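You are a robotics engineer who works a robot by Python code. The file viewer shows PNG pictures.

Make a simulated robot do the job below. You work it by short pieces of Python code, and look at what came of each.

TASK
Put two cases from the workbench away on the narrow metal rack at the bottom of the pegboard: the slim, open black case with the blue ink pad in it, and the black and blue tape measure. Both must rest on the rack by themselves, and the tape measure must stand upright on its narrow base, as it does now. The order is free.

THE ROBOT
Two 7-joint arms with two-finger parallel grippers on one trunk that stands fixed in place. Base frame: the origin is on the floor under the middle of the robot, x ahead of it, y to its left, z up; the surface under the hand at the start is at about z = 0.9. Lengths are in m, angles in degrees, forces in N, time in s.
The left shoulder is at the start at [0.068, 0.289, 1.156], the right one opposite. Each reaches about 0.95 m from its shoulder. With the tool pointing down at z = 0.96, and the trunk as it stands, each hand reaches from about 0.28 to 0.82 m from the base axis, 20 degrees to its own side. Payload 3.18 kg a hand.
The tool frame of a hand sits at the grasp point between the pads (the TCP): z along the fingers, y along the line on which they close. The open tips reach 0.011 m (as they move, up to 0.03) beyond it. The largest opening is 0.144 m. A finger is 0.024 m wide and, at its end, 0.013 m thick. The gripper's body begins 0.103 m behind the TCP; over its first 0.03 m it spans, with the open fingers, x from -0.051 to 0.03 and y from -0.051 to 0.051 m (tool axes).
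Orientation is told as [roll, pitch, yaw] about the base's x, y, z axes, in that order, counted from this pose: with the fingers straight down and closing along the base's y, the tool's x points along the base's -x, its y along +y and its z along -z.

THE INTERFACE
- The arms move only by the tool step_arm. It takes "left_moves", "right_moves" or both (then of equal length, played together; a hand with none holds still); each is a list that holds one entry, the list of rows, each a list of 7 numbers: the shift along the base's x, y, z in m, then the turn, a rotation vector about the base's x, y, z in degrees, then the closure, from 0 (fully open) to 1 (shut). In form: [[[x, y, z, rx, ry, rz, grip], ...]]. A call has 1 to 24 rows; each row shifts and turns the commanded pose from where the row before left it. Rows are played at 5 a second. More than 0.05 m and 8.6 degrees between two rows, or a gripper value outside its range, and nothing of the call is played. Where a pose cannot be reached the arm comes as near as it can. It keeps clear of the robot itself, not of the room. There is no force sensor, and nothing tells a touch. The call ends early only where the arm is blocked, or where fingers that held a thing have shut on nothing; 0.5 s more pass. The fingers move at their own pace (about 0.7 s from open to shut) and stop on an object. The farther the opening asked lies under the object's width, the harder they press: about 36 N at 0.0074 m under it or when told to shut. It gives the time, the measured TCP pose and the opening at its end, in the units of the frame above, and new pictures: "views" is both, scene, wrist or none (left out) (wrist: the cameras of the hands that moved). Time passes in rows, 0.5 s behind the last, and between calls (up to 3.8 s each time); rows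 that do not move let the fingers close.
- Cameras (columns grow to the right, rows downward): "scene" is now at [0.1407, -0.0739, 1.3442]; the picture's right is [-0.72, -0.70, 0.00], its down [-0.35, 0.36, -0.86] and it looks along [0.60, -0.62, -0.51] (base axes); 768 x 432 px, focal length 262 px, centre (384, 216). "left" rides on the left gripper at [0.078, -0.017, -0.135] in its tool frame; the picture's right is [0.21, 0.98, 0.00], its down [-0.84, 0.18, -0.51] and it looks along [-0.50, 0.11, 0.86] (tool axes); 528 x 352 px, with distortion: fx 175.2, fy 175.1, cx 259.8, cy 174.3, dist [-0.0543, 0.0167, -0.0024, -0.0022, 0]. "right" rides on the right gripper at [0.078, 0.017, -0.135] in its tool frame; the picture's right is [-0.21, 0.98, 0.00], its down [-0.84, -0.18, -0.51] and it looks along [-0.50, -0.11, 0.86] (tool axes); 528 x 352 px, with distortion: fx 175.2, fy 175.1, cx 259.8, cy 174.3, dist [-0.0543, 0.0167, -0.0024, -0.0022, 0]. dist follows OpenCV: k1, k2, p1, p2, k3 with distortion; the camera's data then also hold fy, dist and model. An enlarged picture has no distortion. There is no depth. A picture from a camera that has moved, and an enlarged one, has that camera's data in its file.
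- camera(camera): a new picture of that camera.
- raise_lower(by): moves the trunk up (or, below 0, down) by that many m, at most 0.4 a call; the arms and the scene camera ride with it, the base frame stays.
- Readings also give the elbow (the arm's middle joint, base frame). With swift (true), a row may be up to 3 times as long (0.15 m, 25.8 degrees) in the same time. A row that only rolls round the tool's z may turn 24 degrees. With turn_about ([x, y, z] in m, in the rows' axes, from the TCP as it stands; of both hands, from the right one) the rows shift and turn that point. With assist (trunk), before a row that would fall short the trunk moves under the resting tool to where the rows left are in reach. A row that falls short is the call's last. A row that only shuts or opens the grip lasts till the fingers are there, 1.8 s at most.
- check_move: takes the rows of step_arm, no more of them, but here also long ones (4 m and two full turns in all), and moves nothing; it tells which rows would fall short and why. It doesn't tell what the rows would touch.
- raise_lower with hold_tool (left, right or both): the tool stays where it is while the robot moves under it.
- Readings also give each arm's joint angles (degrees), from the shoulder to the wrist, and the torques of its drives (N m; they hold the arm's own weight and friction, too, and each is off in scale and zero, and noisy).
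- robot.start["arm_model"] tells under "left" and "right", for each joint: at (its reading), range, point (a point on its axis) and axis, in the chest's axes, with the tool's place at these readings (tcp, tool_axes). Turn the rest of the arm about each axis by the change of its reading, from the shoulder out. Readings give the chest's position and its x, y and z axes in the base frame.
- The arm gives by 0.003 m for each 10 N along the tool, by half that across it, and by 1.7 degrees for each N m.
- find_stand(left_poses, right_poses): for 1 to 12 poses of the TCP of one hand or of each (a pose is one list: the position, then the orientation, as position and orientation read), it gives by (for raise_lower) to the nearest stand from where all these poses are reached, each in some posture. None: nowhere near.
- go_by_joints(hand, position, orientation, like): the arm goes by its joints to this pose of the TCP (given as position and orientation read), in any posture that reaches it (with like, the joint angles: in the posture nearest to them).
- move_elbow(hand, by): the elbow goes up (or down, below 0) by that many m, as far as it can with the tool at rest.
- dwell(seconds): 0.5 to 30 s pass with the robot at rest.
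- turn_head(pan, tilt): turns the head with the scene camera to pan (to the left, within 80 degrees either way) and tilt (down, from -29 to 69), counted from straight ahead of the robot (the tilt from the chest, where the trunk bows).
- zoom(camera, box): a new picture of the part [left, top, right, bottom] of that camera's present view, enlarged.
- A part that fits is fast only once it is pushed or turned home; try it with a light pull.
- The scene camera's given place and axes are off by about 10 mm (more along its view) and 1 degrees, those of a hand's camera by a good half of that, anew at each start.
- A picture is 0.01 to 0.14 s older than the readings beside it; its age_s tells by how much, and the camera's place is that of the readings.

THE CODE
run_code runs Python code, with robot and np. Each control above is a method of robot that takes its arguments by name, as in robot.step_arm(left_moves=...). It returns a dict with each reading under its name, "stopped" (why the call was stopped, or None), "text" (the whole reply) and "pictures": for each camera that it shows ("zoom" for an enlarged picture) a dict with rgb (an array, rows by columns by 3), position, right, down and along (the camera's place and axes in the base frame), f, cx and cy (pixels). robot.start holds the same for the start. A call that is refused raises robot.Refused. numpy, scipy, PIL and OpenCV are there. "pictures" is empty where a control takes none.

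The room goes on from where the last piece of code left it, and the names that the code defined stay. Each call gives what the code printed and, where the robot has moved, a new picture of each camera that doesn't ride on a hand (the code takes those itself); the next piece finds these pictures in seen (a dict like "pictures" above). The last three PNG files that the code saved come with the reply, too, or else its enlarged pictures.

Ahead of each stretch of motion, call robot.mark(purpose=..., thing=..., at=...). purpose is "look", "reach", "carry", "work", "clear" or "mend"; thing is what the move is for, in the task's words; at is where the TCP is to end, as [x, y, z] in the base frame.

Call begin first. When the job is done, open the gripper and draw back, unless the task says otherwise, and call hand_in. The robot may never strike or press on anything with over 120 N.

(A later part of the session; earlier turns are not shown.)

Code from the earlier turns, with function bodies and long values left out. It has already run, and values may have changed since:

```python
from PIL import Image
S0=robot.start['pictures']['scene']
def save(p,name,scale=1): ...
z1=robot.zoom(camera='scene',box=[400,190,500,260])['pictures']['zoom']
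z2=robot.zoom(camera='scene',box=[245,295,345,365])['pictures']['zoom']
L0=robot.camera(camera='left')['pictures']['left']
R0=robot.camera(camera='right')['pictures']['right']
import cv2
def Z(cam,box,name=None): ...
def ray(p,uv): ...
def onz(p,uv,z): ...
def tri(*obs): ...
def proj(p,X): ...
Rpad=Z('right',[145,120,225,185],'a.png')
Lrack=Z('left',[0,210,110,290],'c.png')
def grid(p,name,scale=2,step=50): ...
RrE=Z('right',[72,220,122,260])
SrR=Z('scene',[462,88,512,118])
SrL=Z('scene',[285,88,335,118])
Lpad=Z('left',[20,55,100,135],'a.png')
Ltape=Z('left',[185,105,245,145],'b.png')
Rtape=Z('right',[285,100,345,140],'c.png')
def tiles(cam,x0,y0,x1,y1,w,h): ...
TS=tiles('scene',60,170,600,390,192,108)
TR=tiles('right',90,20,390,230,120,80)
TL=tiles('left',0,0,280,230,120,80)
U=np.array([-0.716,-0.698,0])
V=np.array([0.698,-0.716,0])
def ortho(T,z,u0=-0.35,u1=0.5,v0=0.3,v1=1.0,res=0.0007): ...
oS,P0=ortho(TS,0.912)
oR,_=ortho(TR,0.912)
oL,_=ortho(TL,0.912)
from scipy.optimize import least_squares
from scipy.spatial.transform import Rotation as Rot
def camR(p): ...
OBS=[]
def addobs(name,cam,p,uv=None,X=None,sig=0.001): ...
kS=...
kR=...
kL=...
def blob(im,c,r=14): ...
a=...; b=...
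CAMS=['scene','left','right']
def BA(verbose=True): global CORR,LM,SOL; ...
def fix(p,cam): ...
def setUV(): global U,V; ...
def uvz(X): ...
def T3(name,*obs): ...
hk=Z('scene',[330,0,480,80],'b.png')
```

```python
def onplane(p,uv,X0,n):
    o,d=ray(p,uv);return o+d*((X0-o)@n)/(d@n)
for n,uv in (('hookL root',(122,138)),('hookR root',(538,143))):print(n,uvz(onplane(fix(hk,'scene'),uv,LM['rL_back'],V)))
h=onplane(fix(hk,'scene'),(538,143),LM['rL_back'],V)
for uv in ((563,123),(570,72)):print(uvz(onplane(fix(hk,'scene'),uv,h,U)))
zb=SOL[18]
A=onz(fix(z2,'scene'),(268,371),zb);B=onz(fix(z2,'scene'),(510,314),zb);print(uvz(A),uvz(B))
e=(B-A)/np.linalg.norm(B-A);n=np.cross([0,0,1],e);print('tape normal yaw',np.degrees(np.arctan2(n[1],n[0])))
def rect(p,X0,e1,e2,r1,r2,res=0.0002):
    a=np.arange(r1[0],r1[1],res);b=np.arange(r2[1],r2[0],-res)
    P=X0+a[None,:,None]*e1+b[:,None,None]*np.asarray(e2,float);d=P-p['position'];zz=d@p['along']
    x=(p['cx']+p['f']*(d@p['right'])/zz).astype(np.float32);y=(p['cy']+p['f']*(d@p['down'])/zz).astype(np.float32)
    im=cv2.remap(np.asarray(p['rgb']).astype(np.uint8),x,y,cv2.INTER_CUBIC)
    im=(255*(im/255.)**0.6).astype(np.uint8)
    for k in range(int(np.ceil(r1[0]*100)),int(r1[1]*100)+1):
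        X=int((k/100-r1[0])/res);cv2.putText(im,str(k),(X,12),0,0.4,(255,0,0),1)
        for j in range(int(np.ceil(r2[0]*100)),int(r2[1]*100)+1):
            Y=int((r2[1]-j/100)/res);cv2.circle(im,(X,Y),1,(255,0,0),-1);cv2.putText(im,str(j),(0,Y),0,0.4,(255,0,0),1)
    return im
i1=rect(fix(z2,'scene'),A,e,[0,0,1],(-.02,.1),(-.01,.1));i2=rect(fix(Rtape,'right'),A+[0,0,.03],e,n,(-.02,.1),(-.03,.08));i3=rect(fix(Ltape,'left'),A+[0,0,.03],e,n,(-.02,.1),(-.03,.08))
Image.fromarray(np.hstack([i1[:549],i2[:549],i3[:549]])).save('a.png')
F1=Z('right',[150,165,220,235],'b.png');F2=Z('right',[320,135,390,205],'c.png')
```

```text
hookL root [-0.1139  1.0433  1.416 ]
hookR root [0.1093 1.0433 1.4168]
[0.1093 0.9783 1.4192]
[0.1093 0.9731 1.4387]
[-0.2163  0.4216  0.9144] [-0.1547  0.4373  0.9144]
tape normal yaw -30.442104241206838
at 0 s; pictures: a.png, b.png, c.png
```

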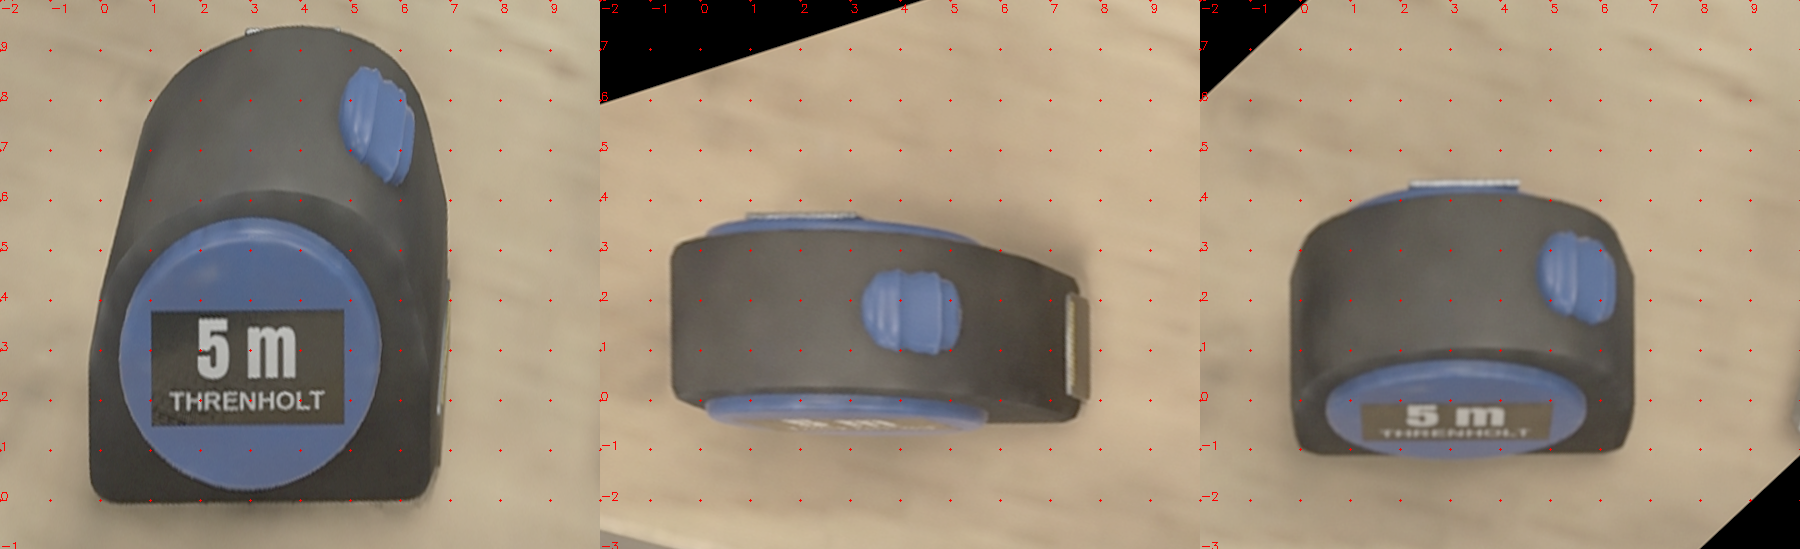

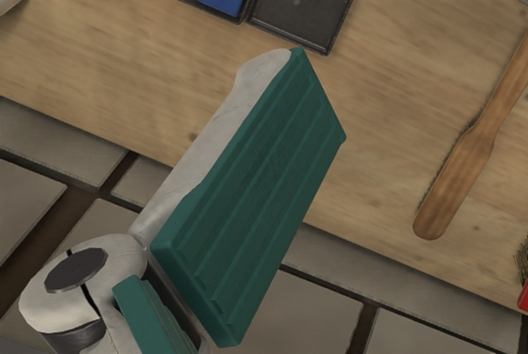

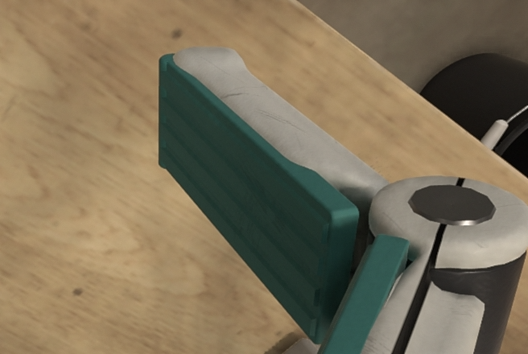

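```python
R00=np.diag([-1.,1,-1])
def RO(o):return Rot.from_euler('xyz',o,degrees=True)
def toolR(o):return RO(o).as_matrix()@R00
st=robot.start
def intool(p,uv,y,st):
    Rt=toolR(st['right_orientation']);t=np.array(st['right_position'])
    o,d=ray(p,uv);o=(o-t)@Rt;d=d@Rt;return o+d*(y-o[1])/d[1]
for f in (lambda p:p,lambda p:fix(p,'right')):
    print([intool(f(F1),uv,-0.072,st) for uv in ((302,47),(347,139),(160,250),(234,346))])
    print([intool(f(F2),uv,0.072,st) for uv in ((160,55),(159,166),(331,212),(314,342))])
tapeC=A+0.0325*e+0.016*n;print('tape',tapeC,uvz(tapeC))
def W(u,v,z):return u*U+v*V+np.array([0,0,z])
poses=[list(tapeC+[0,0,.035])+[0,-40,-30.5], list(W(-0.09,0.99,1.27))+[0,-40,-44.8], list(W(0.185,0.81,0.95))+[0,-28,-42], list(W(0.14,0.97,1.28))+[0,-20,-44.8]]
print(robot.find_stand(right_poses=poses)['text'])
def row(p0,o0,p1,o1,g):return list(np.asarray(p1)-p0)+list((RO(o1)*RO(o0).inv()).as_rotvec(degrees=True))+[g]
way=[(st['right_position'],st['right_orientation']),(tapeC+[0,0,.16]-0.05*n,[0,-40,-30.5]),(poses[0][:3],poses[0][3:]),(tapeC+[0,0,.2],[0,-40,-30.5]),(W(-0.09,0.9,1.33),poses[1][3:]),(poses[1][:3],poses[1][3:])]
rows=[row(*way[i],*way[i+1],0.2) for i in range(len(way)-1)]
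print(robot.check_move(right_moves=[rows])['text'])
```

```text
[array([ 0.0012, -0.072 ,  0.0254]), array([-0.0243, -0.072 ,  0.0259]), array([ 0.0024, -0.072 , -0.0374]), array([-0.0215, -0.072 , -0.0356])]
[array([0.0107, 0.072 , 0.0083]), array([-0.0121,  0.072 ,  0.0084]), array([ 0.0117,  0.072 , -0.0465]), array([-0.009 ,  0.072 , -0.0464])]
[array([ 0.0023, -0.072 ,  0.0231]), array([-0.0232, -0.072 ,  0.0231]), array([ 0.0044, -0.072 , -0.0405]), array([-0.0196, -0.072 , -0.039 ])]
[array([0.0132, 0.072 , 0.0021]), array([-0.0094,  0.072 ,  0.0022]), array([ 0.0147,  0.072 , -0.0517]), array([-0.0059,  0.072 , -0.0517])]
tape [ 0.449  -0.1794  0.9144] [-0.1887  0.4451  0.9144]
by: None
right hand would fall short: row 1, 2, 3, 4, 5 (row 1: joint 6, 7 at its end (1 is at the shoulder); short by 0.301 m and 39.0 degrees; another posture of the arm reaches the last pose; with assist the robot looks for a place from which the rows are in reach)
at 0 s; pictures: scene
```

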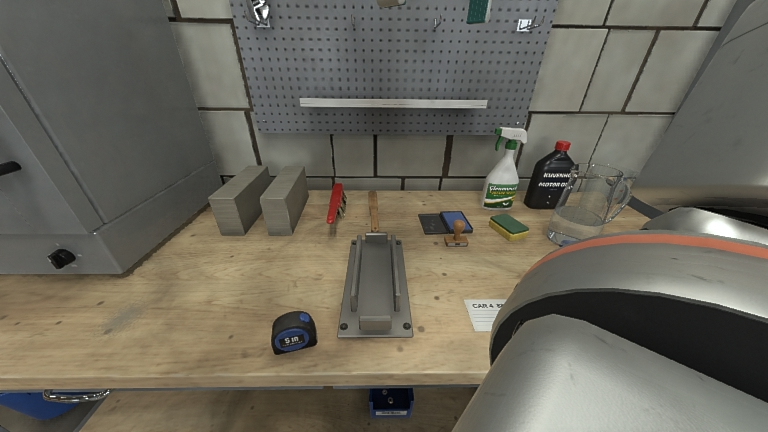

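```python
AM=robot.start['arm_model']
chest=(np.array(st['chest position']),np.array(st['chest axes']).T)
def rv(a,t):
    K=np.array([[0,-a[2],a[1]],[a[2],0,-a[0]],[-a[1],a[0],0]]);return np.eye(3)+np.sin(t)*K+(1-np.cos(t))*K@K
MD={h:dict(at=np.array(AM[h]['at']),pt=np.array(AM[h]['point']),ax=np.array(AM[h]['axis'])/np.linalg.norm(AM[h]['axis'],axis=1)[:,None],tcp=np.array(AM[h]['tcp']),T=np.array(AM[h]['tool_axes']).T,rng=np.array(AM[h]['range'])) for h in AM}
def FK(h,q,ch=None):
    ch=ch or chest;m=MD[h];R=ch[1].copy();t=ch[0].copy();pts=[];axs=[]
    for i in range(7):
        pts.append(R@m['pt'][i]+t);axs.append(R@m['ax'][i])
        Ri=rv(m['ax'][i],np.radians(q[i]-m['at'][i]));t=t+R@(m['pt'][i]-Ri@m['pt'][i]);R=R@Ri
    return R@m['tcp']+t,R@m['T'],np.array(pts),np.array(axs)
def IK(h,p,o,q0,ch=None,it=150,centre=0.0):
    q=np.array(q0,float);Rt=toolR(o);rng=MD[h]['rng'];mid=rng.mean(1);hw=(rng[:,1]-rng[:,0])/2
    for k in range(it):
        x,R,pts,axs=FK(h,q,ch);er=np.r_[p-x,0.3*Rot.from_matrix(Rt@R.T).as_rotvec()]
        if np.linalg.norm(er)<1e-4 and (centre==0 or k>it*0.7):break
        J=np.vstack([np.cross(axs,x-pts).T,0.3*axs.T]);Ji=J.T@np.linalg.inv(J@J.T+1e-4*np.eye(6))
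        dq=Ji@er
        if centre and k<it*0.7:dq+=(np.eye(7)-Ji@J)@(-centre*((q-mid)/hw)**3)
        dq*=min(1,0.3/max(np.abs(dq).max(),1e-9));q=np.clip(q+np.degrees(dq),rng[:,0],rng[:,1])
    return q,np.linalg.norm(er),pts
for h in ('left','right'):
    x,R,pts,_=FK(h,st[h+'_joint angles']);print(h,x,'\n',pts)
rg=np.random.default_rng(0)
def sols(h,P,n=25,ch=None):
    out=[]
    for k in range(n):
        r=MD[h]['rng'];q,er,pts=IK(h,np.array(P[:3]),P[3:],rg.uniform(r[:,0],r[:,1]),ch,centre=0.3)
        if er<1e-3 and not any(np.abs(q-s[0]).max()<15 for s in out):out.append((q,pts[3],pts[5]))
    return out
for P in poses:
    print(np.round(P,3),robot.find_stand(right_poses=[P])['text'])
    for q,el,wr in sols('right',P):print('   ',q.round(0),el,wr)
```

```text
left [ 0.3394 -0.0471  1.3885] 
 [[ 0.068   0.2155  1.156 ]
 [ 0.068   0.2885  1.156 ]
 [ 0.1151  0.2797  1.2542]
 [ 0.2271  0.2284  1.4793]
 [ 0.2698  0.1508  1.5479]
 [ 0.3393 -0.0467  1.6394]
 [ 0.3392 -0.0467  1.5845]]
right [ 0.3349 -0.3652  1.3878] 
 [[ 0.0682 -0.2157  1.156 ]
 [ 0.0682 -0.2887  1.156 ]
 [ 0.0592 -0.3487  1.2467]
 [ 0.064  -0.4752  1.4701]
 [ 0.1475 -0.4524  1.5411]
 [ 0.3347 -0.3652  1.6389]
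 [ 0.3348 -0.3653  1.5838]]
[  0.449  -0.179   0.949   0.    -40.    -30.5  ] by: -0.1
    [ 133.   13. -125.  138. -134.   98.  -59.] [ 0.3639 -0.3471  1.3625] [ 0.3098 -0.0976  1.1418]
[  0.766  -0.633   1.27    0.    -40.    -44.8  ] by: None
    [ 111.   21.   -4.   23.   19. -110.   53.] [ 0.3883 -0.414   1.2798] [ 0.6518 -0.5196  1.4624]
    [ 112.   25.  -29.   23.   43. -111.   59.] [ 0.381  -0.4288  1.2825] [ 0.6518 -0.5196  1.4624]
    [116.  10.  53.  23.  76.  98. 159.] [ 0.3926 -0.3792  1.2976] [ 0.6517 -0.5194  1.4623]
    [ 114.   12.   41.   23.  -30. -102.   42.] [ 0.3933 -0.3855  1.2917] [ 0.6518 -0.5196  1.4624]
[  0.445  -0.702   0.95    0.    -28.    -42.   ] by: 0.0
    [ 96.  -4.  88. 112. -36. -96. -39.] [ 0.4335 -0.2943  1.1627] [ 0.3572 -0.623   1.1717]
    [   9.  127.  -35.  112. -103.   41. -126.] [ 0.08   -0.5905  1.3615] [ 0.3572 -0.6229  1.1717]
    [ -20.   69.   44.  112.   95. -115.   83.] [ 0.0435 -0.6369  1.0482] [ 0.3573 -0.6229  1.1717]
    [ 40. 109. -46. 112.  96. -70.  79.] [ 0.0294 -0.6396  1.2498] [ 0.3573 -0.6229  1.1717]
    [ 97.  -4.  89. 112.  85.  95.  83.] [ 0.4334 -0.2941  1.1668] [ 0.3573 -0.6229  1.1717]
    [ 19.  42.  37. 112. 133. 164. 123.] [ 0.1534 -0.5482  0.9134] [ 0.3573 -0.6228  1.1717]
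    [ -45.   75.   61.  112. -149.  102. -161.] [ 0.028  -0.6477  1.1019] [ 0.3572 -0.6228  1.1717]
[  0.59   -0.782   1.28    0.    -20.    -44.8  ] by: None
at 0 s; pictures: scene
```

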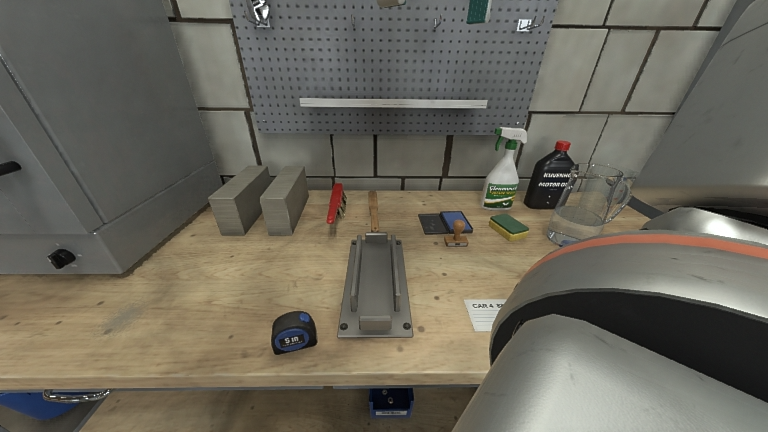

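```python
def fs(*P,h='right'):return robot.find_stand(**{h+'_poses':[list(map(float,p)) for p in P]})['by']
for u in (-0.08,0.05,0.15):
    for v in (0.96,0.99):
        print('rack',u,v,[(pt,fs(list(W(u,v,1.28))+[0,pt,-44.8])) for pt in (-20,-25,-30,-35,-40,-50,-60)])
print('tape R',[(pt,fs(list(tapeC+[0,0,.035])+[0,pt,-30.5])) for pt in (0,-10,-20,-30,-35,-40,-45,-50,-60)])
print('tape L',[(pt,fs(list(tapeC+[0,0,.035])+[0,pt,-30.5],h='left')) for pt in (0,-20,-40,-60)])
```

```text
rack -0.08 0.96 [(-20, None), (-25, None), (-30, None), (-35, None), (-40, 0.1), (-50, 0.1), (-60, 0.1)]
rack -0.08 0.99 [(-20, None), (-25, None), (-30, None), (-35, None), (-40, None), (-50, 0.1), (-60, 0.1)]
rack 0.05 0.96 [(-20, None), (-25, None), (-30, 0.1), (-35, 0.1), (-40, 0.1), (-50, 0.1), (-60, 0.0)]
rack 0.05 0.99 [(-20, None), (-25, None), (-30, None), (-35, 0.1), (-40, 0.1), (-50, 0.1), (-60, 0.1)]
rack 0.15 0.96 [(-20, None), (-25, 0.1), (-30, 0.1), (-35, 0.1), (-40, 0.1), (-50, 0.1), (-60, 0.0)]
rack 0.15 0.99 [(-20, None), (-25, None), (-30, None), (-35, 0.1), (-40, 0.1), (-50, 0.1), (-60, 0.1)]
tape R [(0, 0.0), (-10, 0.0), (-20, 0.0), (-30, 0.0), (-35, 0.0), (-40, -0.1), (-45, 0.1), (-50, 0.1), (-60, 0.1)]
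tape L [(0, None), (-20, 0.0), (-40, -0.1), (-60, 0.1)]
at 0 s; pictures: scene
```

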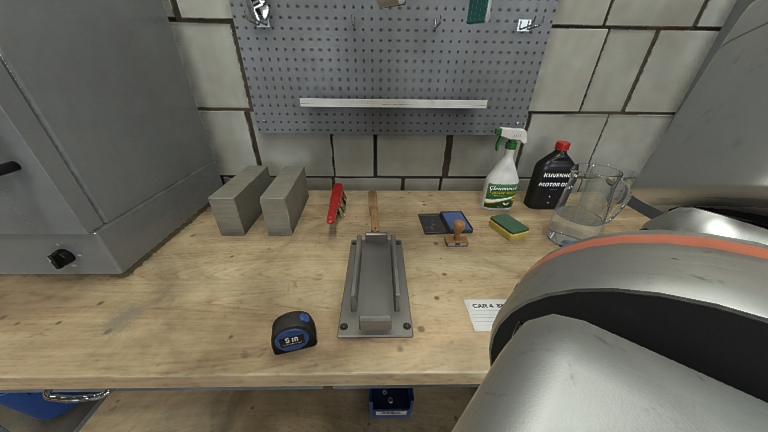

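```python
ch2=(chest[0]+[-0.01,0,0.13],chest[1])
P_t=list(tapeC+[0,0,.035])+[0,-40,-30.5]
P_tr=list(W(-0.04,0.98,1.27))+[0,-40,-44.8]
P_p=list(W(0.185,0.82,0.952))+[0,-35,-42]
P_pr=list(W(0.15,0.98,1.28))+[0,-27,-44.8]
for P in (list(tapeC+[0,0,.15]-0.04*n)+[0,-40,-30.5],P_t,P_tr,P_p,P_pr):
    print(np.round(P,3))
    for q,el,wr in sorted(sols('right',P,40,ch2),key=lambda s:s[0][2]):print('   ',q.round(0),el,wr)
```

```text
[  0.414  -0.159   1.064   0.    -40.    -30.5  ]
    [ 132.    7. -124.  139. -132.   97.  -52.] [ 0.36   -0.3048  1.4913] [ 0.2754 -0.0773  1.2568]
[  0.449  -0.179   0.949   0.    -40.    -30.5  ]
    [ 117.    4. -138.  131. -149.   94.  -45.] [ 0.4053 -0.2929  1.4   ] [ 0.3099 -0.0976  1.1418]
    [  96.   21. -119.  131.   94. -127. -168.] [ 0.409  -0.3904  1.2768] [ 0.3099 -0.0975  1.1417]
    [  77.   27. -101.  131.  151.  154. -114.] [ 0.3778 -0.4265  1.1747] [ 0.3098 -0.0975  1.1417]
    [  3. -10. -33. 131.  85. 133. 168.] [ 0.0725 -0.2094  0.9296] [ 0.3099 -0.0975  1.1417]
    [  -4.  -22.  -27.  131.  -15. -115.   65.] [ 0.0317 -0.1366  0.9549] [ 0.31   -0.0975  1.1418]
[  0.724  -0.662   1.27    0.    -40.    -44.8  ]
    [ 127.   52. -117.   61. -130.   87. -152.] [ 0.277  -0.5561  1.4048] [ 0.6094 -0.5479  1.4623]
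    [  94.   49.  -52.   61.   77. -113.   79.] [ 0.3143 -0.549   1.2989] [ 0.6095 -0.548   1.4624]
    [ -37.  141.   22.   61.  -92.   65. -144.] [ 0.2746 -0.5093  1.4808] [ 0.6094 -0.5479  1.4623]
    [-44. 133.  43.  61. 110. -77.  77.] [ 0.2728 -0.5407  1.4407] [ 0.6095 -0.548   1.4624]
    [  91.    4.   46.   61.  -23. -103.   25.] [ 0.4207 -0.3345  1.2817] [ 0.6095 -0.5481  1.4624]
    [ 96.  -0.  57.  61.  86.  95. 140.] [ 0.4221 -0.3136  1.3079] [ 0.6095 -0.5479  1.4623]
[  0.452  -0.709   0.952   0.    -35.    -42.   ]
    [ 30. 100. -55. 111.  62. -54.  96.] [ 0.0573 -0.6514  1.3298] [ 0.345  -0.6124  1.1577]
    [   1.  108.  -34.  110. -146.   44.  -98.] [ 0.0913 -0.6405  1.3786] [ 0.3448 -0.6125  1.1577]
    [-12.  51.  29. 110.  63. -97.  69.] [ 0.0209 -0.5804  1.0692] [ 0.345  -0.6124  1.1577]
    [ -44.   74.   37.  110. -156.   74. -138.] [ 0.0135 -0.6439  1.2134] [ 0.3448 -0.6124  1.1576]
    [  22.   13.   49.  110.   42. -120.   32.] [ 0.1809 -0.3949  0.9586] [ 0.3449 -0.6125  1.1577]
    [  33.    5.   58.  110.   30. -118.   16.] [ 0.2436 -0.3465  0.9765] [ 0.3449 -0.6125  1.1577]
    [  64.   -6.   84.  110.   -1. -100.  -25.] [ 0.3718 -0.2813  1.0986] [ 0.3449 -0.6125  1.1577]
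    [ 82.  -5. 100. 110. 115.  85.  83.] [ 0.4128 -0.2843  1.1982] [ 0.345  -0.6124  1.1577]
[  0.59   -0.797   1.28    0.    -27.    -44.8  ]
    [ 101.   62.  -53.   51.   93. -124.   65.] [ 0.2475 -0.5985  1.3264] [ 0.5094 -0.7163  1.5038]
    [-36. 120.  43.  51. 124. -94.  56.] [ 0.2055 -0.5938  1.4226] [ 0.5094 -0.7163  1.5038]
    [ 109.   18.   68.   51.  -44. -106.    9.] [ 0.3823 -0.4302  1.3778] [ 0.5093 -0.7164  1.5038]
at 0 s; pictures: none, as the robot has not moved
```

```python
robot.mark(purpose='reach',thing='black and blue tape measure',at=[float(x) for x in tapeC+[0,0,.035]])
r=robot.raise_lower(by=0.125,hold_tool='right');print(r['text']);cur=r
chest2=(np.array(r['chest position']),np.array(r['chest axes']).T)
```

```text
t: 2.4
left_position: [0.3303, -0.0475, 1.5211]
left_orientation: [-0.7, -1.3, 0.2]
left_finger_gap: 0.1441
left_joint angles: [153.2, -4.7, -94.5, 54.3, -94.4, 152.3, -172.7]
left_joint torques: [12.57, 8.77, 3.07, -6.67, -0.14, 0.06, -0.08]
left_elbow: [0.2161, 0.2274, 1.6028]
right_position: [0.3338, -0.3653, 1.388]
right_orientation: [0.1, -0.2, -0.1]
right_finger_gap: 0.1438
right_joint angles: [-1.1, 129.2, 40.0, 108.3, -87.6, 132.5, 172.0]
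right_joint torques: [7.76, 10.93, 6.19, -5.56, 0.15, 0.01, -0.02]
right_elbow: [0.0779, -0.5597, 1.5292]
trunk travel left (down, up): [-0.363, 0.007]
chest position: [0.0301, -0.0012, 1.2831]
chest axes: [[1.0, 0.0, -0.0014], [0.0, 1.0, 0.0], [0.0014, 0.0, 1.0]]
head pan, tilt: [-45.7, 30.5]
the left hand was carried 0.01 m aside
at 2 s; pictures: scene
```

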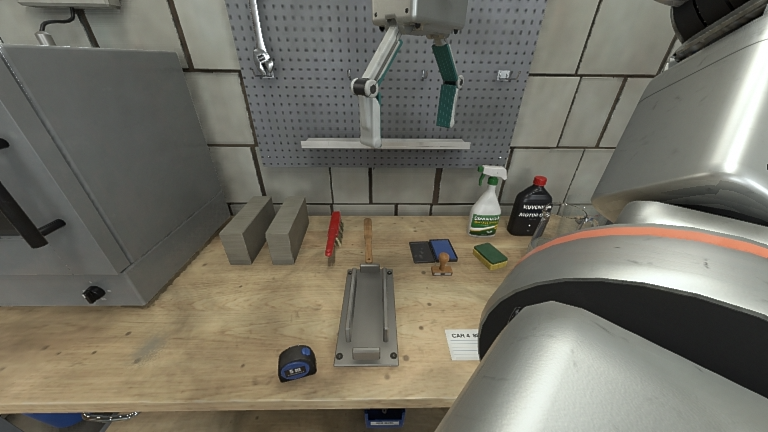

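```python
def patch(p,X,half,res=0.0004):
    a=np.arange(-half,half+1)*res;P=X+a[None,:,None]*np.array([1.,0,0])+a[:,None,None]*np.array([0,1.,0]);d=P-p['position'];zz=d@p['along']
    x=(p['cx']+p['f']*(d@p['right'])/zz-0.5).astype(np.float32);y=(p['cy']+p['f']*(d@p['down'])/zz-0.5).astype(np.float32)
    h,w=p['rgb'].shape[:2];ok=x.min()>=0 and y.min()>=0 and x.max()<w and y.max()<h and zz.min()>0
    g=np.asarray(p['rgb'])[...,0].astype(np.float32);k=p['f']*res/zz.mean()
    if k>1.5:g=cv2.GaussianBlur(g,(0,0),k/2)
    return cv2.GaussianBlur(cv2.remap(g,x,y,cv2.INTER_LINEAR),(0,0),1.2),ok
TPL={}
for nme in [k for k in LM if k[0]=='b']:
    for cam,T in (('right',TR),('left',TL)):
        ob=[o for o in OBS if o[0]==nme and o[1]==cam]
        if not ob or nme in TPL:continue
        q=fix(T[0],cam);d=camR(q)@np.r_[ob[0][4],1];X=q['position']+d*(SOL[18]-q['position'][2])/d[2]
        for t in T:
            g,ok=patch(fix(t,cam),X,32)
            if ok:TPL[nme]=g;break
print(sorted(TPL))
def around(cam,full,X,r,name=None):
    q=fix(full,cam);dd=(X-q['position'])@q['along'];c=proj(q,X);Wd,H=(768,432) if cam=='scene' else (528,352)
    if dd<0.03 or not(5<c[0]<Wd-5 and 5<c[1]<H-5):return None
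    s=max(full['f']*r/dd,H/12.);box=[max(0,c[0]-s),max(0,c[1]-s),min(Wd,c[0]+s),min(H,c[1]+s)]
    return Z(cam,[int(round(b)) for b in box],name)
def autoobs(cam,sig=0.0008):
    full=robot.camera(camera=cam)['pictures'][cam];got=[]
    for nme,t in TPL.items():
        p=around(cam,full,LM[nme],0.05)
        if p is None:continue
        q=fix(p,cam);g,ok=patch(q,LM[nme],60);m=cv2.matchTemplate(g,t,cv2.TM_CCOEFF_NORMED);_,sc,_,(x,y)=cv2.minMaxLoc(m)
        if sc<0.8 or not(0<x<56 and 0<y<56):continue
        sp=lambda a,b,c:0.5*(a-c)/(a-2*b+c)
        dx=(x+sp(*m[y,x-1:x+2])-28)*0.0004;dy=(y+sp(*m[y-1:y+2,x])-28)*0.0004
        addobs(nme,cam,p,uv=proj(q,LM[nme]+[dx,dy,0]),sig=sig);got.append((nme,round(sc,2),round(float(dx)*1000,1),round(float(dy)*1000,1)))
    print(cam,got);return full
S1=autoobs('scene');L1=autoobs('left');R1=robot.camera(camera='right')['pictures']['right']
BA()
SrR1=Z('scene',[435,125,485,160]);SrL1=Z('scene',[290,125,340,160]);Image.fromarray(np.vstack([SrR1['rgb'],SrL1['rgb']])).save('a.png')
Sg=Z('scene',[340,70,470,155]);save(Sg,'b.png',2);save(L1,'c.png',2)
```

```text
['b0', 'b1', 'b10', 'b12', 'b13', 'b2', 'b3', 'b4', 'b5', 'b6', 'b7', 'b8', 'b9']
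scene [('b0', 0.99, 1.5, -4.0), ('b1', 0.99, 1.0, -3.1), ('b10', 0.81, 3.1, -3.2), ('b12', 0.94, 0.5, -3.3), ('b13', 0.94, 0.3, -3.1), ('b2', 1.0, 0.8, -3.2), ('b3', 1.0, 0.7, -2.5), ('b4', 0.99, 0.2, -2.0), ('b5', 0.98, 0.4, -1.6), ('b6', 0.96, 2.3, -0.0), ('b7', 0.99, 2.6, -4.8), ('b8', 1.0, 2.5, -4.7), ('b9', 0.98, 3.5, -3.3)]
left [('b0', 1.0, 2.3, -4.5), ('b1', 0.98, 1.9, -3.7), ('b12', 0.94, 0.8, -3.8), ('b13', 0.97, 0.9, -3.8), ('b2', 1.0, 1.7, -3.9), ('b3', 1.0, 1.6, -3.4), ('b4', 0.98, 0.8, -3.4), ('b5', 0.99, 1.2, -2.8), ('b6', 0.98, 1.8, -1.5), ('b7', 1.0, 3.2, -4.8), ('b8', 1.0, 3.2, -4.6), ('b9', 0.95, 3.6, -3.8)]
scene [0.0003 0.0081 0.0056] [-0.217   0.512  -0.4589]
left [ 0.0037  0.0063 -0.0027] [ 0.2725  0.2945 -0.0613]
right [-0.0054 -0.0011 -0.0072] [-0.3968  0.1855  0.5022]
zb,cx,cy,cz,an,len,depth,lip,th [ 0.8961  0.6855 -0.6809  1.224  -0.7823  0.5376  0.0944  0.014   0.0077] -44.82080188348007
sd [0.0038 0.004  0.0041 0.0037 0.0049 0.0018 0.001  0.0003 0.0003]
rms 0.5299338404110219 []
at 2 s; pictures: a.png, b.png, c.png
```

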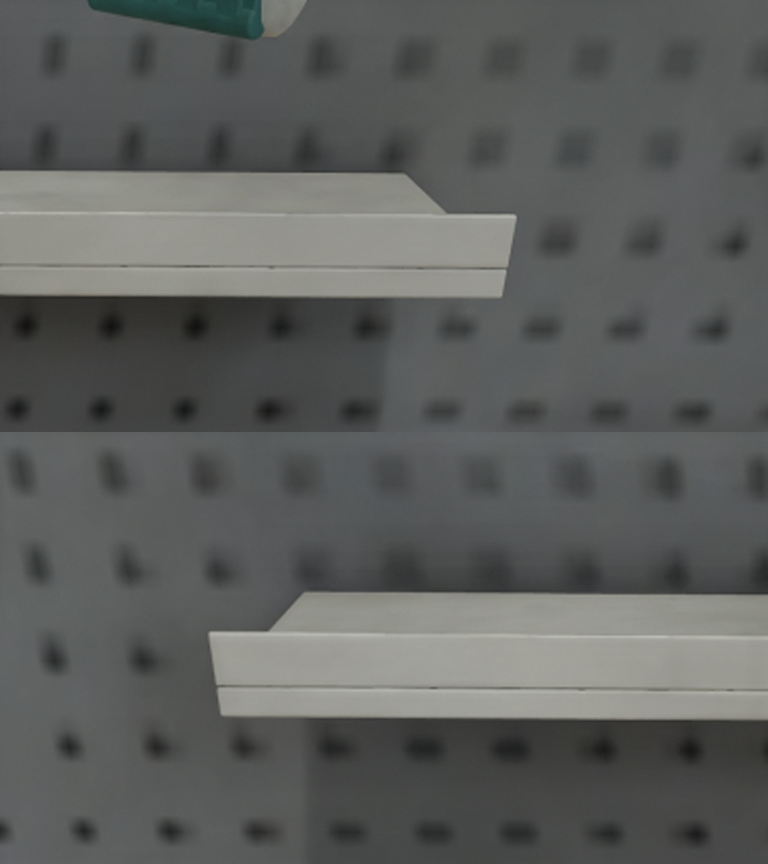

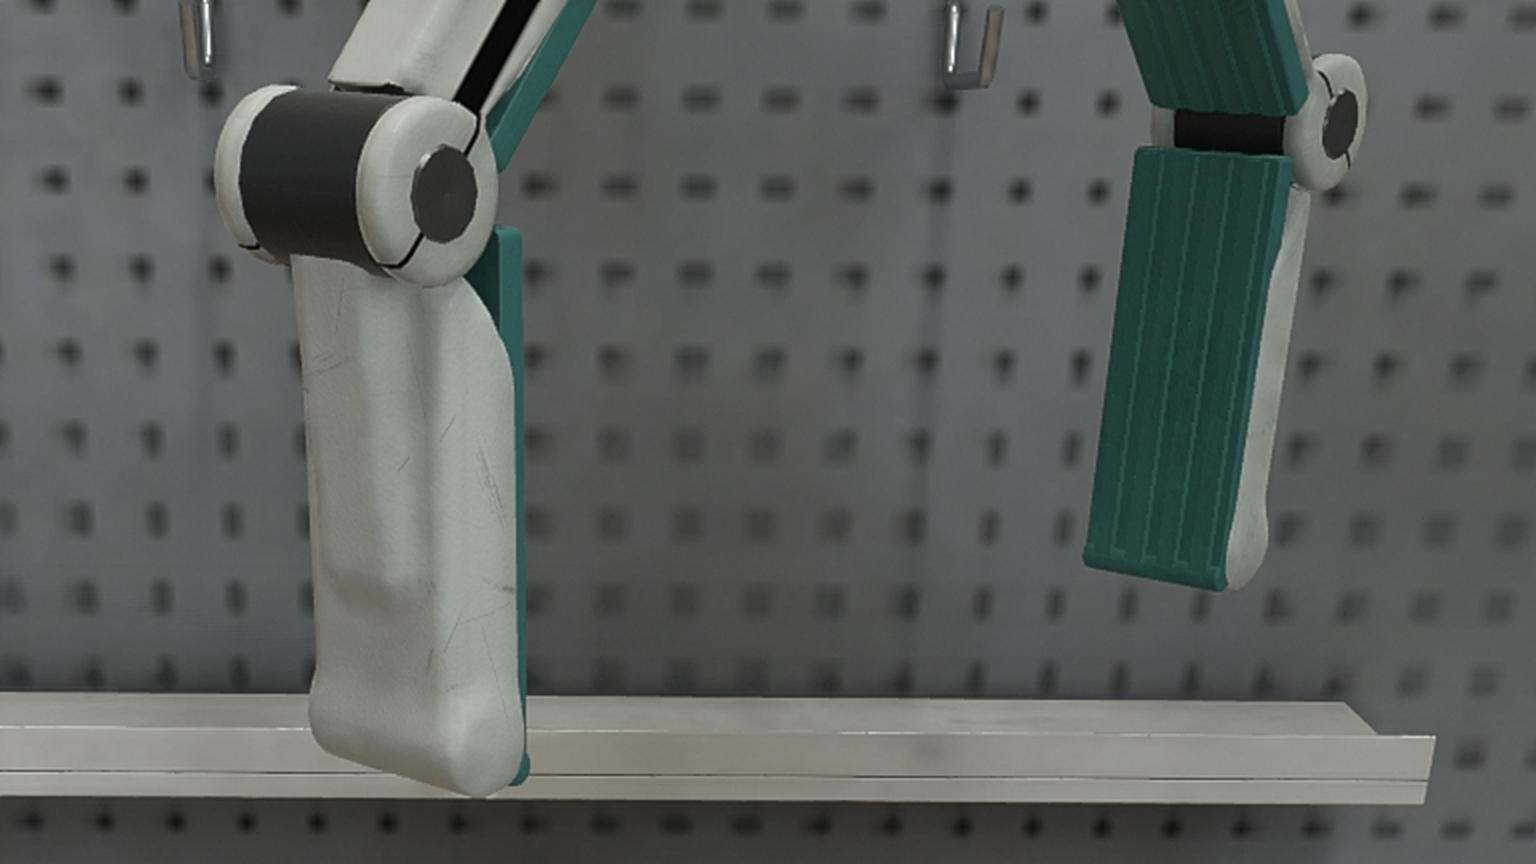

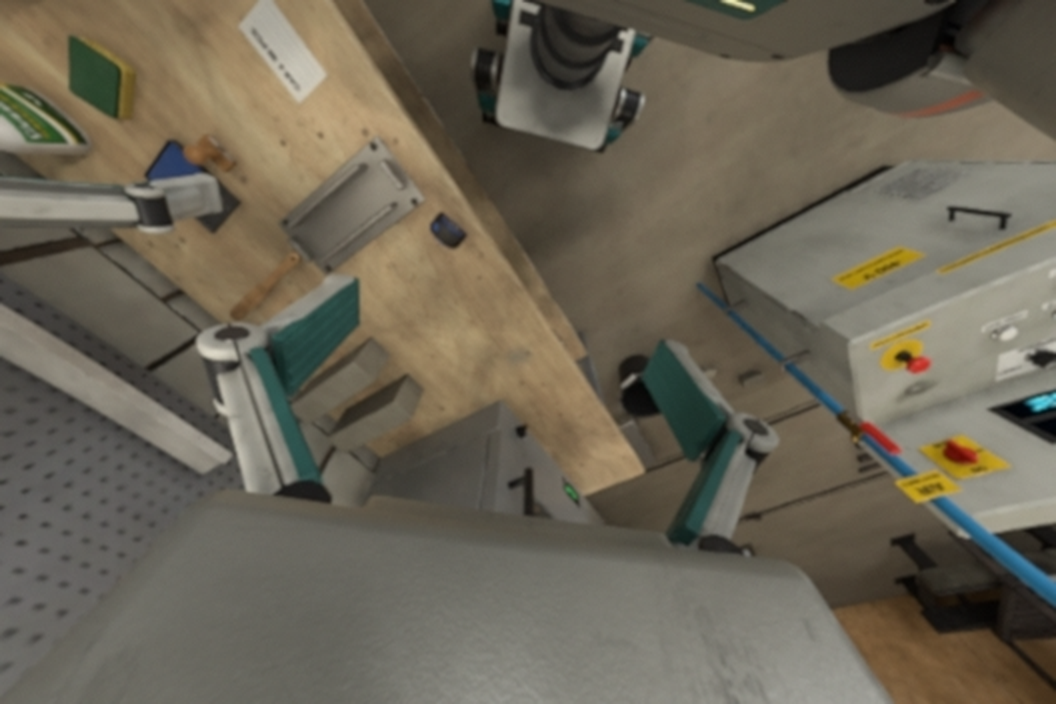

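```python
for nme,uv in (('rR_top',(516,214)),('rR_seam',(507,268)),('rR_bot',(502,297)),('rR_back',(404,173))):addobs(nme,'scene',SrR1,uv,sig=0.0006)
for nme,uv in (('rL_top',(208,631-432)),('rL_seam',(217,685-432)),('rL_bot',(221,715-432)),('rL_back',(304,592-432))):addobs(nme,'scene',SrL1,uv,sig=0.0006)
TOOLP={}
def addtool(kind,sx,sy,cam,p,uv,s,sig):
    nme='t%d'%len(TOOLP);TOOLP[nme]=(kind,sx,sy,s);addobs(nme,cam,p,uv,sig=sig)
# tool pose from the right camera's reported pose (more digits than the text readings)
Rt0=toolR(st['right_orientation']);MR=Rt0.T@camR(R0);Mt=Rt0.T@(R0['position']-np.array(st['right_position']));print(MR,Mt)
for kind,sx,sy,p,uv in (('tip',1,-1,F1,(302,47)),('tip',-1,-1,F1,(347,139)),('tip',1,1,F2,(160,55)),('tip',-1,1,F2,(159,166)),('kn',1,-1,F1,(76,269)),('kn',1,1,F2,(452,204))):addtool(kind,sx,sy,'right',p,uv,st,0.003 if kind=='tip' else 0.001)
for kind,sx,sy,uv in (('tip',-1,-1,(1085,561)),('tip',1,-1,(1220,586)),('tip',1,1,(526,778)),('kn',1,1,(444,195)),('kn',1,-1,(1341,123))):addtool(kind,sx,sy,'scene',Sg,np.array(uv)/2,cur,0.003 if kind=='tip' else 0.002)
def BA(verbose=True):
    global CORR,SOL,LM,VIEW
    bn=sorted({o[0] for o in OBS if o[0][0]=='b'});fn=sorted({o[0] for o in OBS if o[0][0]=='f'})
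    key=lambda o:(o[1],)+tuple(np.round(o[2],4));vs=sorted({key(o) for o in OBS})
    x0=list(SOL[:27])+[0.0115,0.0715,0.0095,0.016,0.08,-0.06]
    for n_ in bn:x0+=list(LM[n_][:2])
    for n_ in fn:
        A_=np.zeros((3,3));b=np.zeros(3)
        for o in OBS:
            if o[0]==n_:
                d=o[3]@np.r_[o[4],1];d/=np.linalg.norm(d);M=np.eye(3)-np.outer(d,d);A_+=M;b+=M@o[2]
        x0+=list(np.linalg.solve(A_,b))
    kv=len(x0);x0+=[0]*(6*len(vs))
    vi=np.array([vs.index(key(o)) for o in OBS]);ci=np.array([CAMS.index(o[1]) for o in OBS])
    POS=np.array([o[2] for o in OBS]);RR=np.array([o[3] for o in OBS]);XY=np.array([o[4] for o in OBS]);SG=np.array([o[5] for o in OBS])
    TP={k:(t[0],t[1],t[2],np.array(t[3]['right_position']),toolR(t[3]['right_orientation'])) for k,t in TOOLP.items()}
    def lm(x):
        zb,cx,cy,cz,an,ln,dp,lip,th=x[18:27];v=np.array([np.cos(an),np.sin(an),0]);u=np.array([v[1],-v[0],0]);L={}
        for s,k in (('R',1),('L',-1)):
            c=np.array([cx,cy,cz])+k*ln/2*u
            L['r%s_seam'%s]=c;L['r%s_top'%s]=c+[0,0,lip];L['r%s_bot'%s]=c-[0,0,th];L['r%s_back'%s]=c+dp*v
        for i,n_ in enumerate(bn):L[n_]=np.array([x[33+2*i],x[34+2*i],zb])
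        k=33+2*len(bn)
        for i,n_ in enumerate(fn):L[n_]=x[k+3*i:k+3*i+3]
        for n_,(kind,sx,sy,t,R) in TP.items():L[n_]=t+R@((x[27:30] if kind=='tip' else x[30:33])*[sx,sy,1])
        return L
    sg=np.r_[.006,.006,.01,[np.radians(.6)]*3,.004,.004,.006,[np.radians(.4)]*3,.004,.004,.006,[np.radians(.4)]*3]
    def res(x):
        L=lm(x);X=np.array([L[o[0]] for o in OBS]);C=x[:18].reshape(3,6);Vw=x[kv:].reshape(-1,6);D=C[ci]+Vw[vi]
        d=Rot.from_rotvec(D[:,3:]).inv().apply(np.einsum('ni,nij->nj',X-POS,RR)-D[:,:3])
        return np.r_[((d[:,:2]/d[:,2:]-XY)/SG[:,None]).ravel(),x[:18]/sg,(x[27:30]-[0.0115,0.0715,0.0095])/0.001,(Vw/np.r_[[0.0005]*3,[np.radians(0.1)]*3]).ravel()]
    s=least_squares(res,np.array(x0,float),loss='soft_l1',f_scale=2.);x=s.x
    sd=np.sqrt(np.diag(np.linalg.inv(s.jac.T@s.jac)))
    CORR={c:x[6*i:6*i+6] for i,c in enumerate(CAMS)};SOL=x;LM=lm(x);VIEW=dict(zip(vs,x[kv:].reshape(-1,6)));setUV()
    if verbose:
        for i,c in enumerate(CAMS):print(c,x[6*i:6*i+3],np.degrees(x[6*i+3:6*i+6]),'sd',sd[6*i:6*i+3])
        print('zb,cx,cy,cz,an,len,depth,lip,th',x[18:27],np.degrees(x[22]));print('sd',sd[18:27]);print('tool',x[27:33],'rack',uvz(LM['rR_seam']),uvz(LM['rL_back']))
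        r=res(x)[:2*len(OBS)].reshape(-1,2);print('rms',np.sqrt((r**2).mean()),[(o[0],o[1],np.round(q,1)) for o,q in zip(OBS,r) if np.abs(q).max()>2.5],'view noise',np.abs(x[kv:].reshape(-1,6)).max(0))
def fix(p,cam):
    D=CORR[cam]+VIEW.get((cam,)+tuple(np.round(p['position'],4)),0)
    R=camR(p);q=dict(p);q['position']=p['position']+R@D[:3];R2=R@Rot.from_rotvec(D[3:]).as_matrix()
    q['right'],q['down'],q['along']=R2.T;return q
BA();zb=SOL[18]
A=onz(fix(z2,'scene'),(268,371),zb);B=onz(fix(z2,'scene'),(510,314),zb);e=(B-A)/np.linalg.norm(B-A);n=np.cross([0,0,1],e);tyaw=np.degrees(np.arctan2(n[1],n[0]))
tapeC=A+0.0335*e+0.0165*n;print('tape',tapeC,uvz(tapeC),tyaw,np.linalg.norm(B-A))
def sim(q,way,ch):
    for (p0,o0),(p1,o1) in zip(way[:-1],way[1:]):
        for s in np.linspace(0,1,15):
            o=(Rot.from_rotvec(s*(RO(o1)*RO(o0).inv()).as_rotvec())*RO(o0)).as_euler('xyz',degrees=True)
            q,er,pts=IK('right',np.array(p0)*(1-s)+np.array(p1)*s,o,q,ch,it=12,centre=0.01)
        print('  ',q.round(0),round(er,4),pts[3])
for pt in (-35,-42):
    ot=[0,pt,tyaw];orr=[0,pt,-44.8]
    way=[(tapeC+[0,0,.14]-0.03*n,ot),(tapeC+[0,0,.14]-0.03*n,ot),(tapeC+[0,0,.035],ot),(tapeC+[0,0,.12]+0.02*n,ot),(W(-0.08,0.75,1.22),orr),(W(-0.02,0.92,1.31),orr),(W(-0.02,1.0,1.30),orr),(W(-0.02,1.0,1.26),orr),(W(0.0,0.86,1.31),orr),(W(0.185,0.8,1.1),[0,-35,-42]),(W(0.185,0.83,0.94),[0,-35,-42]),(W(0.17,0.85,1.3),[0,-35,-44.8]),(W(0.17,0.995,1.275),[0,-27,-44.8])]
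    for q0 in ([117,4,-130,131,-140,94,-45],[100,15,-115,131,90,-120,-168]):
        print(pt,q0);sim(np.array(q0,float),way,chest2)
```

```text
[[-0.2088 -0.8432 -0.4954]
 [ 0.978  -0.1802 -0.1054]
 [-0.0004 -0.5064  0.8623]] [ 0.0785  0.0187 -0.1351]
scene [0.0035 0.005  0.0058] [-0.0466  0.5276 -0.4543] sd [0.0009 0.0013 0.0021]
left [ 0.0026  0.     -0.0055] [-0.0524  0.0577 -0.2462] sd [0.0019 0.0016 0.0017]
right [-0.0053 -0.0023 -0.0109] [-0.5561 -0.0146  0.4074] sd [0.0007 0.0008 0.0016]
zb,cx,cy,cz,an,len,depth,lip,th [ 0.9043  0.6816 -0.6819  1.23   -0.7839  0.5351  0.0956  0.0139  0.0076] -44.91626279638836
sd [0.0028 0.0025 0.0029 0.0017 0.003  0.0031 0.001  0.0003 0.0003]
tool [ 0.0121  0.072   0.0096  0.013   0.086  -0.0505] rack [0.2691 0.9642 1.23  ] [-0.2659  1.0598  1.23  ]
rms 0.3867998132737029 [] view noise [0.0003 0.0002 0.0002 0.0005 0.0002 0.0013]
tape [ 0.4486 -0.181   0.9043] [-0.1885  0.4455  0.9043] -30.547805003731927 0.06504698407991026
-35 [117, 4, -130, 131, -140, 94, -45]
   [ 124.   12. -126.  136. -132.   93.  -56.] 0.0 [ 0.3589 -0.3399  1.4717]
   [ 111.    9. -137.  129. -147.   89.  -50.] 0.0 [ 0.397  -0.3269  1.3914]
   [ 122.   17. -131.  132. -137.   90.  -61.] 0.0 [ 0.3638 -0.3718  1.4515]
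   [ 145.   52. -139.  107. -125.   94. -118.] 0.0 [ 0.21   -0.5623  1.4664]
   [ 136.   52. -128.   68. -123.   95. -154.] 0.0 [ 0.2346 -0.5608  1.4442]
   [ 121.   43. -120.   38. -118.   89. -169.] 0.0 [ 0.3024 -0.5166  1.4187]
   [ 119.   47. -118.   46. -120.   86. -163.] 0.0 [ 0.2934 -0.5355  1.4011]
   [ 140.   61. -123.   86. -134.  107. -151.] 0.0 [ 0.1939 -0.5941  1.4252]
   [ 118.  104. -108.  118. -150.   96. -153.] 0.0 [ 0.0005 -0.6499  1.2461]
   [  84.   96. -107.  107. -149.   60. -123.] 0.0 [ 0.0403 -0.6549  1.2751]
   [ 103.   85.  -68.   96. -161.  129. -172.] 0.0497 [ 0.1073 -0.6497  1.3086]
   [ 138.   56. -147.   42.  -98.   88. -172.] 0.0677 [ 0.2153 -0.5811  1.4291]
-35 [100, 15, -115, 131, 90, -120, -168]
   [ 102.   23. -107.  136.  113. -127. -171.] 0.0 [ 0.3917 -0.4017  1.3481]
   [  74.   29. -100.  129.   95. -140. -172.] 0.0238 [ 0.3685 -0.4399  1.1852]
   [  78.   32.  -89.  132.  115. -153. -172.] 0.0016 [ 0.3697 -0.454   1.2172]
   [  82.   53.  -54.  105.  144. -164. -172.] 0.1862 [ 0.2894 -0.5654  1.2665]
   [  85.   38.  -27.   63.   85. -156. -172.] 0.4643 [ 0.3529 -0.4941  1.2906]
   [ 105.   45.  -74.   40.   88. -106. -172.] 0.6308 [ 0.317  -0.5252  1.3656]
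   [ 103.   49.  -78.   46.   90. -101. -172.] 0.6177 [ 0.3063 -0.5421  1.3477]
   [  99.   51.  -58.   74.  152. -164. -172.] 0.3272 [ 0.2946 -0.5553  1.3398]
   [  16.   62.   18.  113.  147. -164. -172.] 0.3688 [ 0.1233 -0.6165  1.1368]
   [  30.   25.   31.   94.   95. -164. -172.] 0.5669 [ 0.2305 -0.4648  1.0179]
   [ -50.   95.   84.   96.  112. -125. -172.] 0.5114 [ 0.0982 -0.6502  1.3186]
   [ -66.  127.  129.   26.   85. -123. -172.] 0.7312 [ 0.2622 -0.5639  1.3987]
-42 [117, 4, -130, 131, -140, 94, -45]
   [ 126.    5. -128.  137. -136.   96.  -50.] 0.0 [ 0.3581 -0.2942  1.4795]
   [ 112.    1. -141.  130. -149.   93.  -42.] 0.0 [ 0.397  -0.2746  1.3965]
   [ 123.    9. -135.  133. -141.   92.  -53.] 0.0 [ 0.3654 -0.3244  1.4643]
   [ 149.   48. -146.  113. -129.   89. -108.] 0.0 [ 0.2052 -0.5495  1.4879]
   [ 139.   54. -132.   77. -127.   89. -145.] 0.0 [ 0.2173 -0.5714  1.4449]
   [ 125.   49. -122.   53. -124.   83. -156.] 0.0 [ 0.2738 -0.5452  1.418 ]
   [ 121.   52. -119.   58. -127.   81. -152.] 0.0 [ 0.2694 -0.5585  1.3978]
   [ 139.   64. -122.   93. -141.  105. -146.] 0.0 [ 0.1836 -0.6039  1.4135]
   [ 116.  104. -107.  118. -150.   96. -153.] 0.0 [ 0.     -0.6501  1.2488]
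   [  83.   96. -106.  107. -149.   60. -123.] 0.0 [ 0.0405 -0.6549  1.2757]
   [ 103.   85.  -67.   96. -161.  129. -172.] 0.05 [ 0.1075 -0.6497  1.3083]
   [ 138.   56. -147.   42.  -98.   88. -172.] 0.0677 [ 0.2153 -0.5811  1.4291]
-42 [100, 15, -115, 131, 90, -120, -168]
   [ 108.   16. -115.  137.  112. -127. -163.] 0.0 [ 0.3958 -0.3604  1.3779]
   [  91.   19. -121.  130.   92. -127. -167.] 0.0 [ 0.4033 -0.3825  1.2731]
   [  99.   25. -113.  133.  103. -130. -172.] 0.0045 [ 0.3905 -0.4153  1.3261]
   [  78.   53.  -53.  111.  136. -164. -172.] 0.1817 [ 0.2857 -0.5674  1.2531]
   [  86.   32.  -20.   61.   86. -163. -172.] 0.4516 [ 0.3695 -0.4669  1.293 ]
   [ 108.   52.  -86.   54.   88.  -98. -172.] 0.5981 [ 0.2872 -0.5557  1.3639]
   [ 109.   54.  -94.   58.   89.  -91. -172.] 0.5871 [ 0.2767 -0.5665  1.3576]
   [  81.   59.  -40.   93.  101. -146. -172.] 0.412 [ 0.2561 -0.5914  1.2758]
   [  16.   62.   18.  113.  147. -164. -172.] 0.3689 [ 0.1234 -0.6165  1.1368]
   [  30.   25.   31.   94.   95. -164. -172.] 0.5669 [ 0.2305 -0.4648  1.0179]
   [ -50.   95.   84.   96.  112. -125. -172.] 0.5114 [ 0.0982 -0.6502  1.3186]
   [ -66.  127.  129.   26.   85. -123. -172.] 0.7312 [ 0.2622 -0.5639  1.3987]
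at 2 s; pictures: none, as the robot has not moved
```

```python
robot.mark(purpose='look',thing='narrow metal rack',at=cur['right_position'])
r=robot.turn_head(pan=-50,tilt=19);print(r['text']);cur=r
Sg2=Z('scene',[290,0,470,220]);save(Sg2,'a.png',2)
q=fix(Sg2,'scene');t=np.array(cur['right_position']);Rt=toolR(cur['right_orientation'])
for X in ([0,0,0],[0.085,0.014,-0.143],[0.03,0.051,-0.103],[-0.051,0.051,-0.103],[0.03,-0.051,-0.103]):print(X,2*proj(q,t+Rt@np.array(X)))
```

```text
t: 3.5
left_position: [0.3302, -0.0476, 1.5213]
left_orientation: [-0.7, -1.4, 0.2]
left_finger_gap: 0.1441
left_joint angles: [153.3, -4.8, -94.6, 54.2, -94.4, 152.3, -172.9]
left_joint torques: [13.04, 9.16, 2.82, -6.47, -0.07, -0.02, -0.05]
left_elbow: [0.2161, 0.2274, 1.6028]
right_position: [0.3338, -0.3654, 1.3884]
right_orientation: [0.1, -0.2, -0.1]
right_finger_gap: 0.1434
right_joint angles: [-1.1, 129.3, 40.0, 108.2, -87.6, 132.5, 171.9]
right_joint torques: [7.95, 11.54, 5.85, -6.02, 0.19, 0.07, -0.05]
right_elbow: [0.0798, -0.5574, 1.5264]
trunk travel left (down, up): [-0.363, 0.007]
chest position: [0.0301, -0.0012, 1.283]
chest axes: [[1.0, 0.0, -0.0014], [0.0, 1.0, 0.0], [0.0014, 0.0, 1.0]]
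head pan, tilt: [-50.1, 19.0]
[0, 0, 0] [792.1683 779.4557]
[0.085, 0.014, -0.143] [1026.3005  304.9629]
[0.03, 0.051, -0.103] [765.3722 469.529 ]
[-0.051, 0.051, -0.103] [572.8918 469.9306]
[0.03, -0.051, -0.103] [958.3725 477.1555]
at 4 s; pictures: scene, a.png
```

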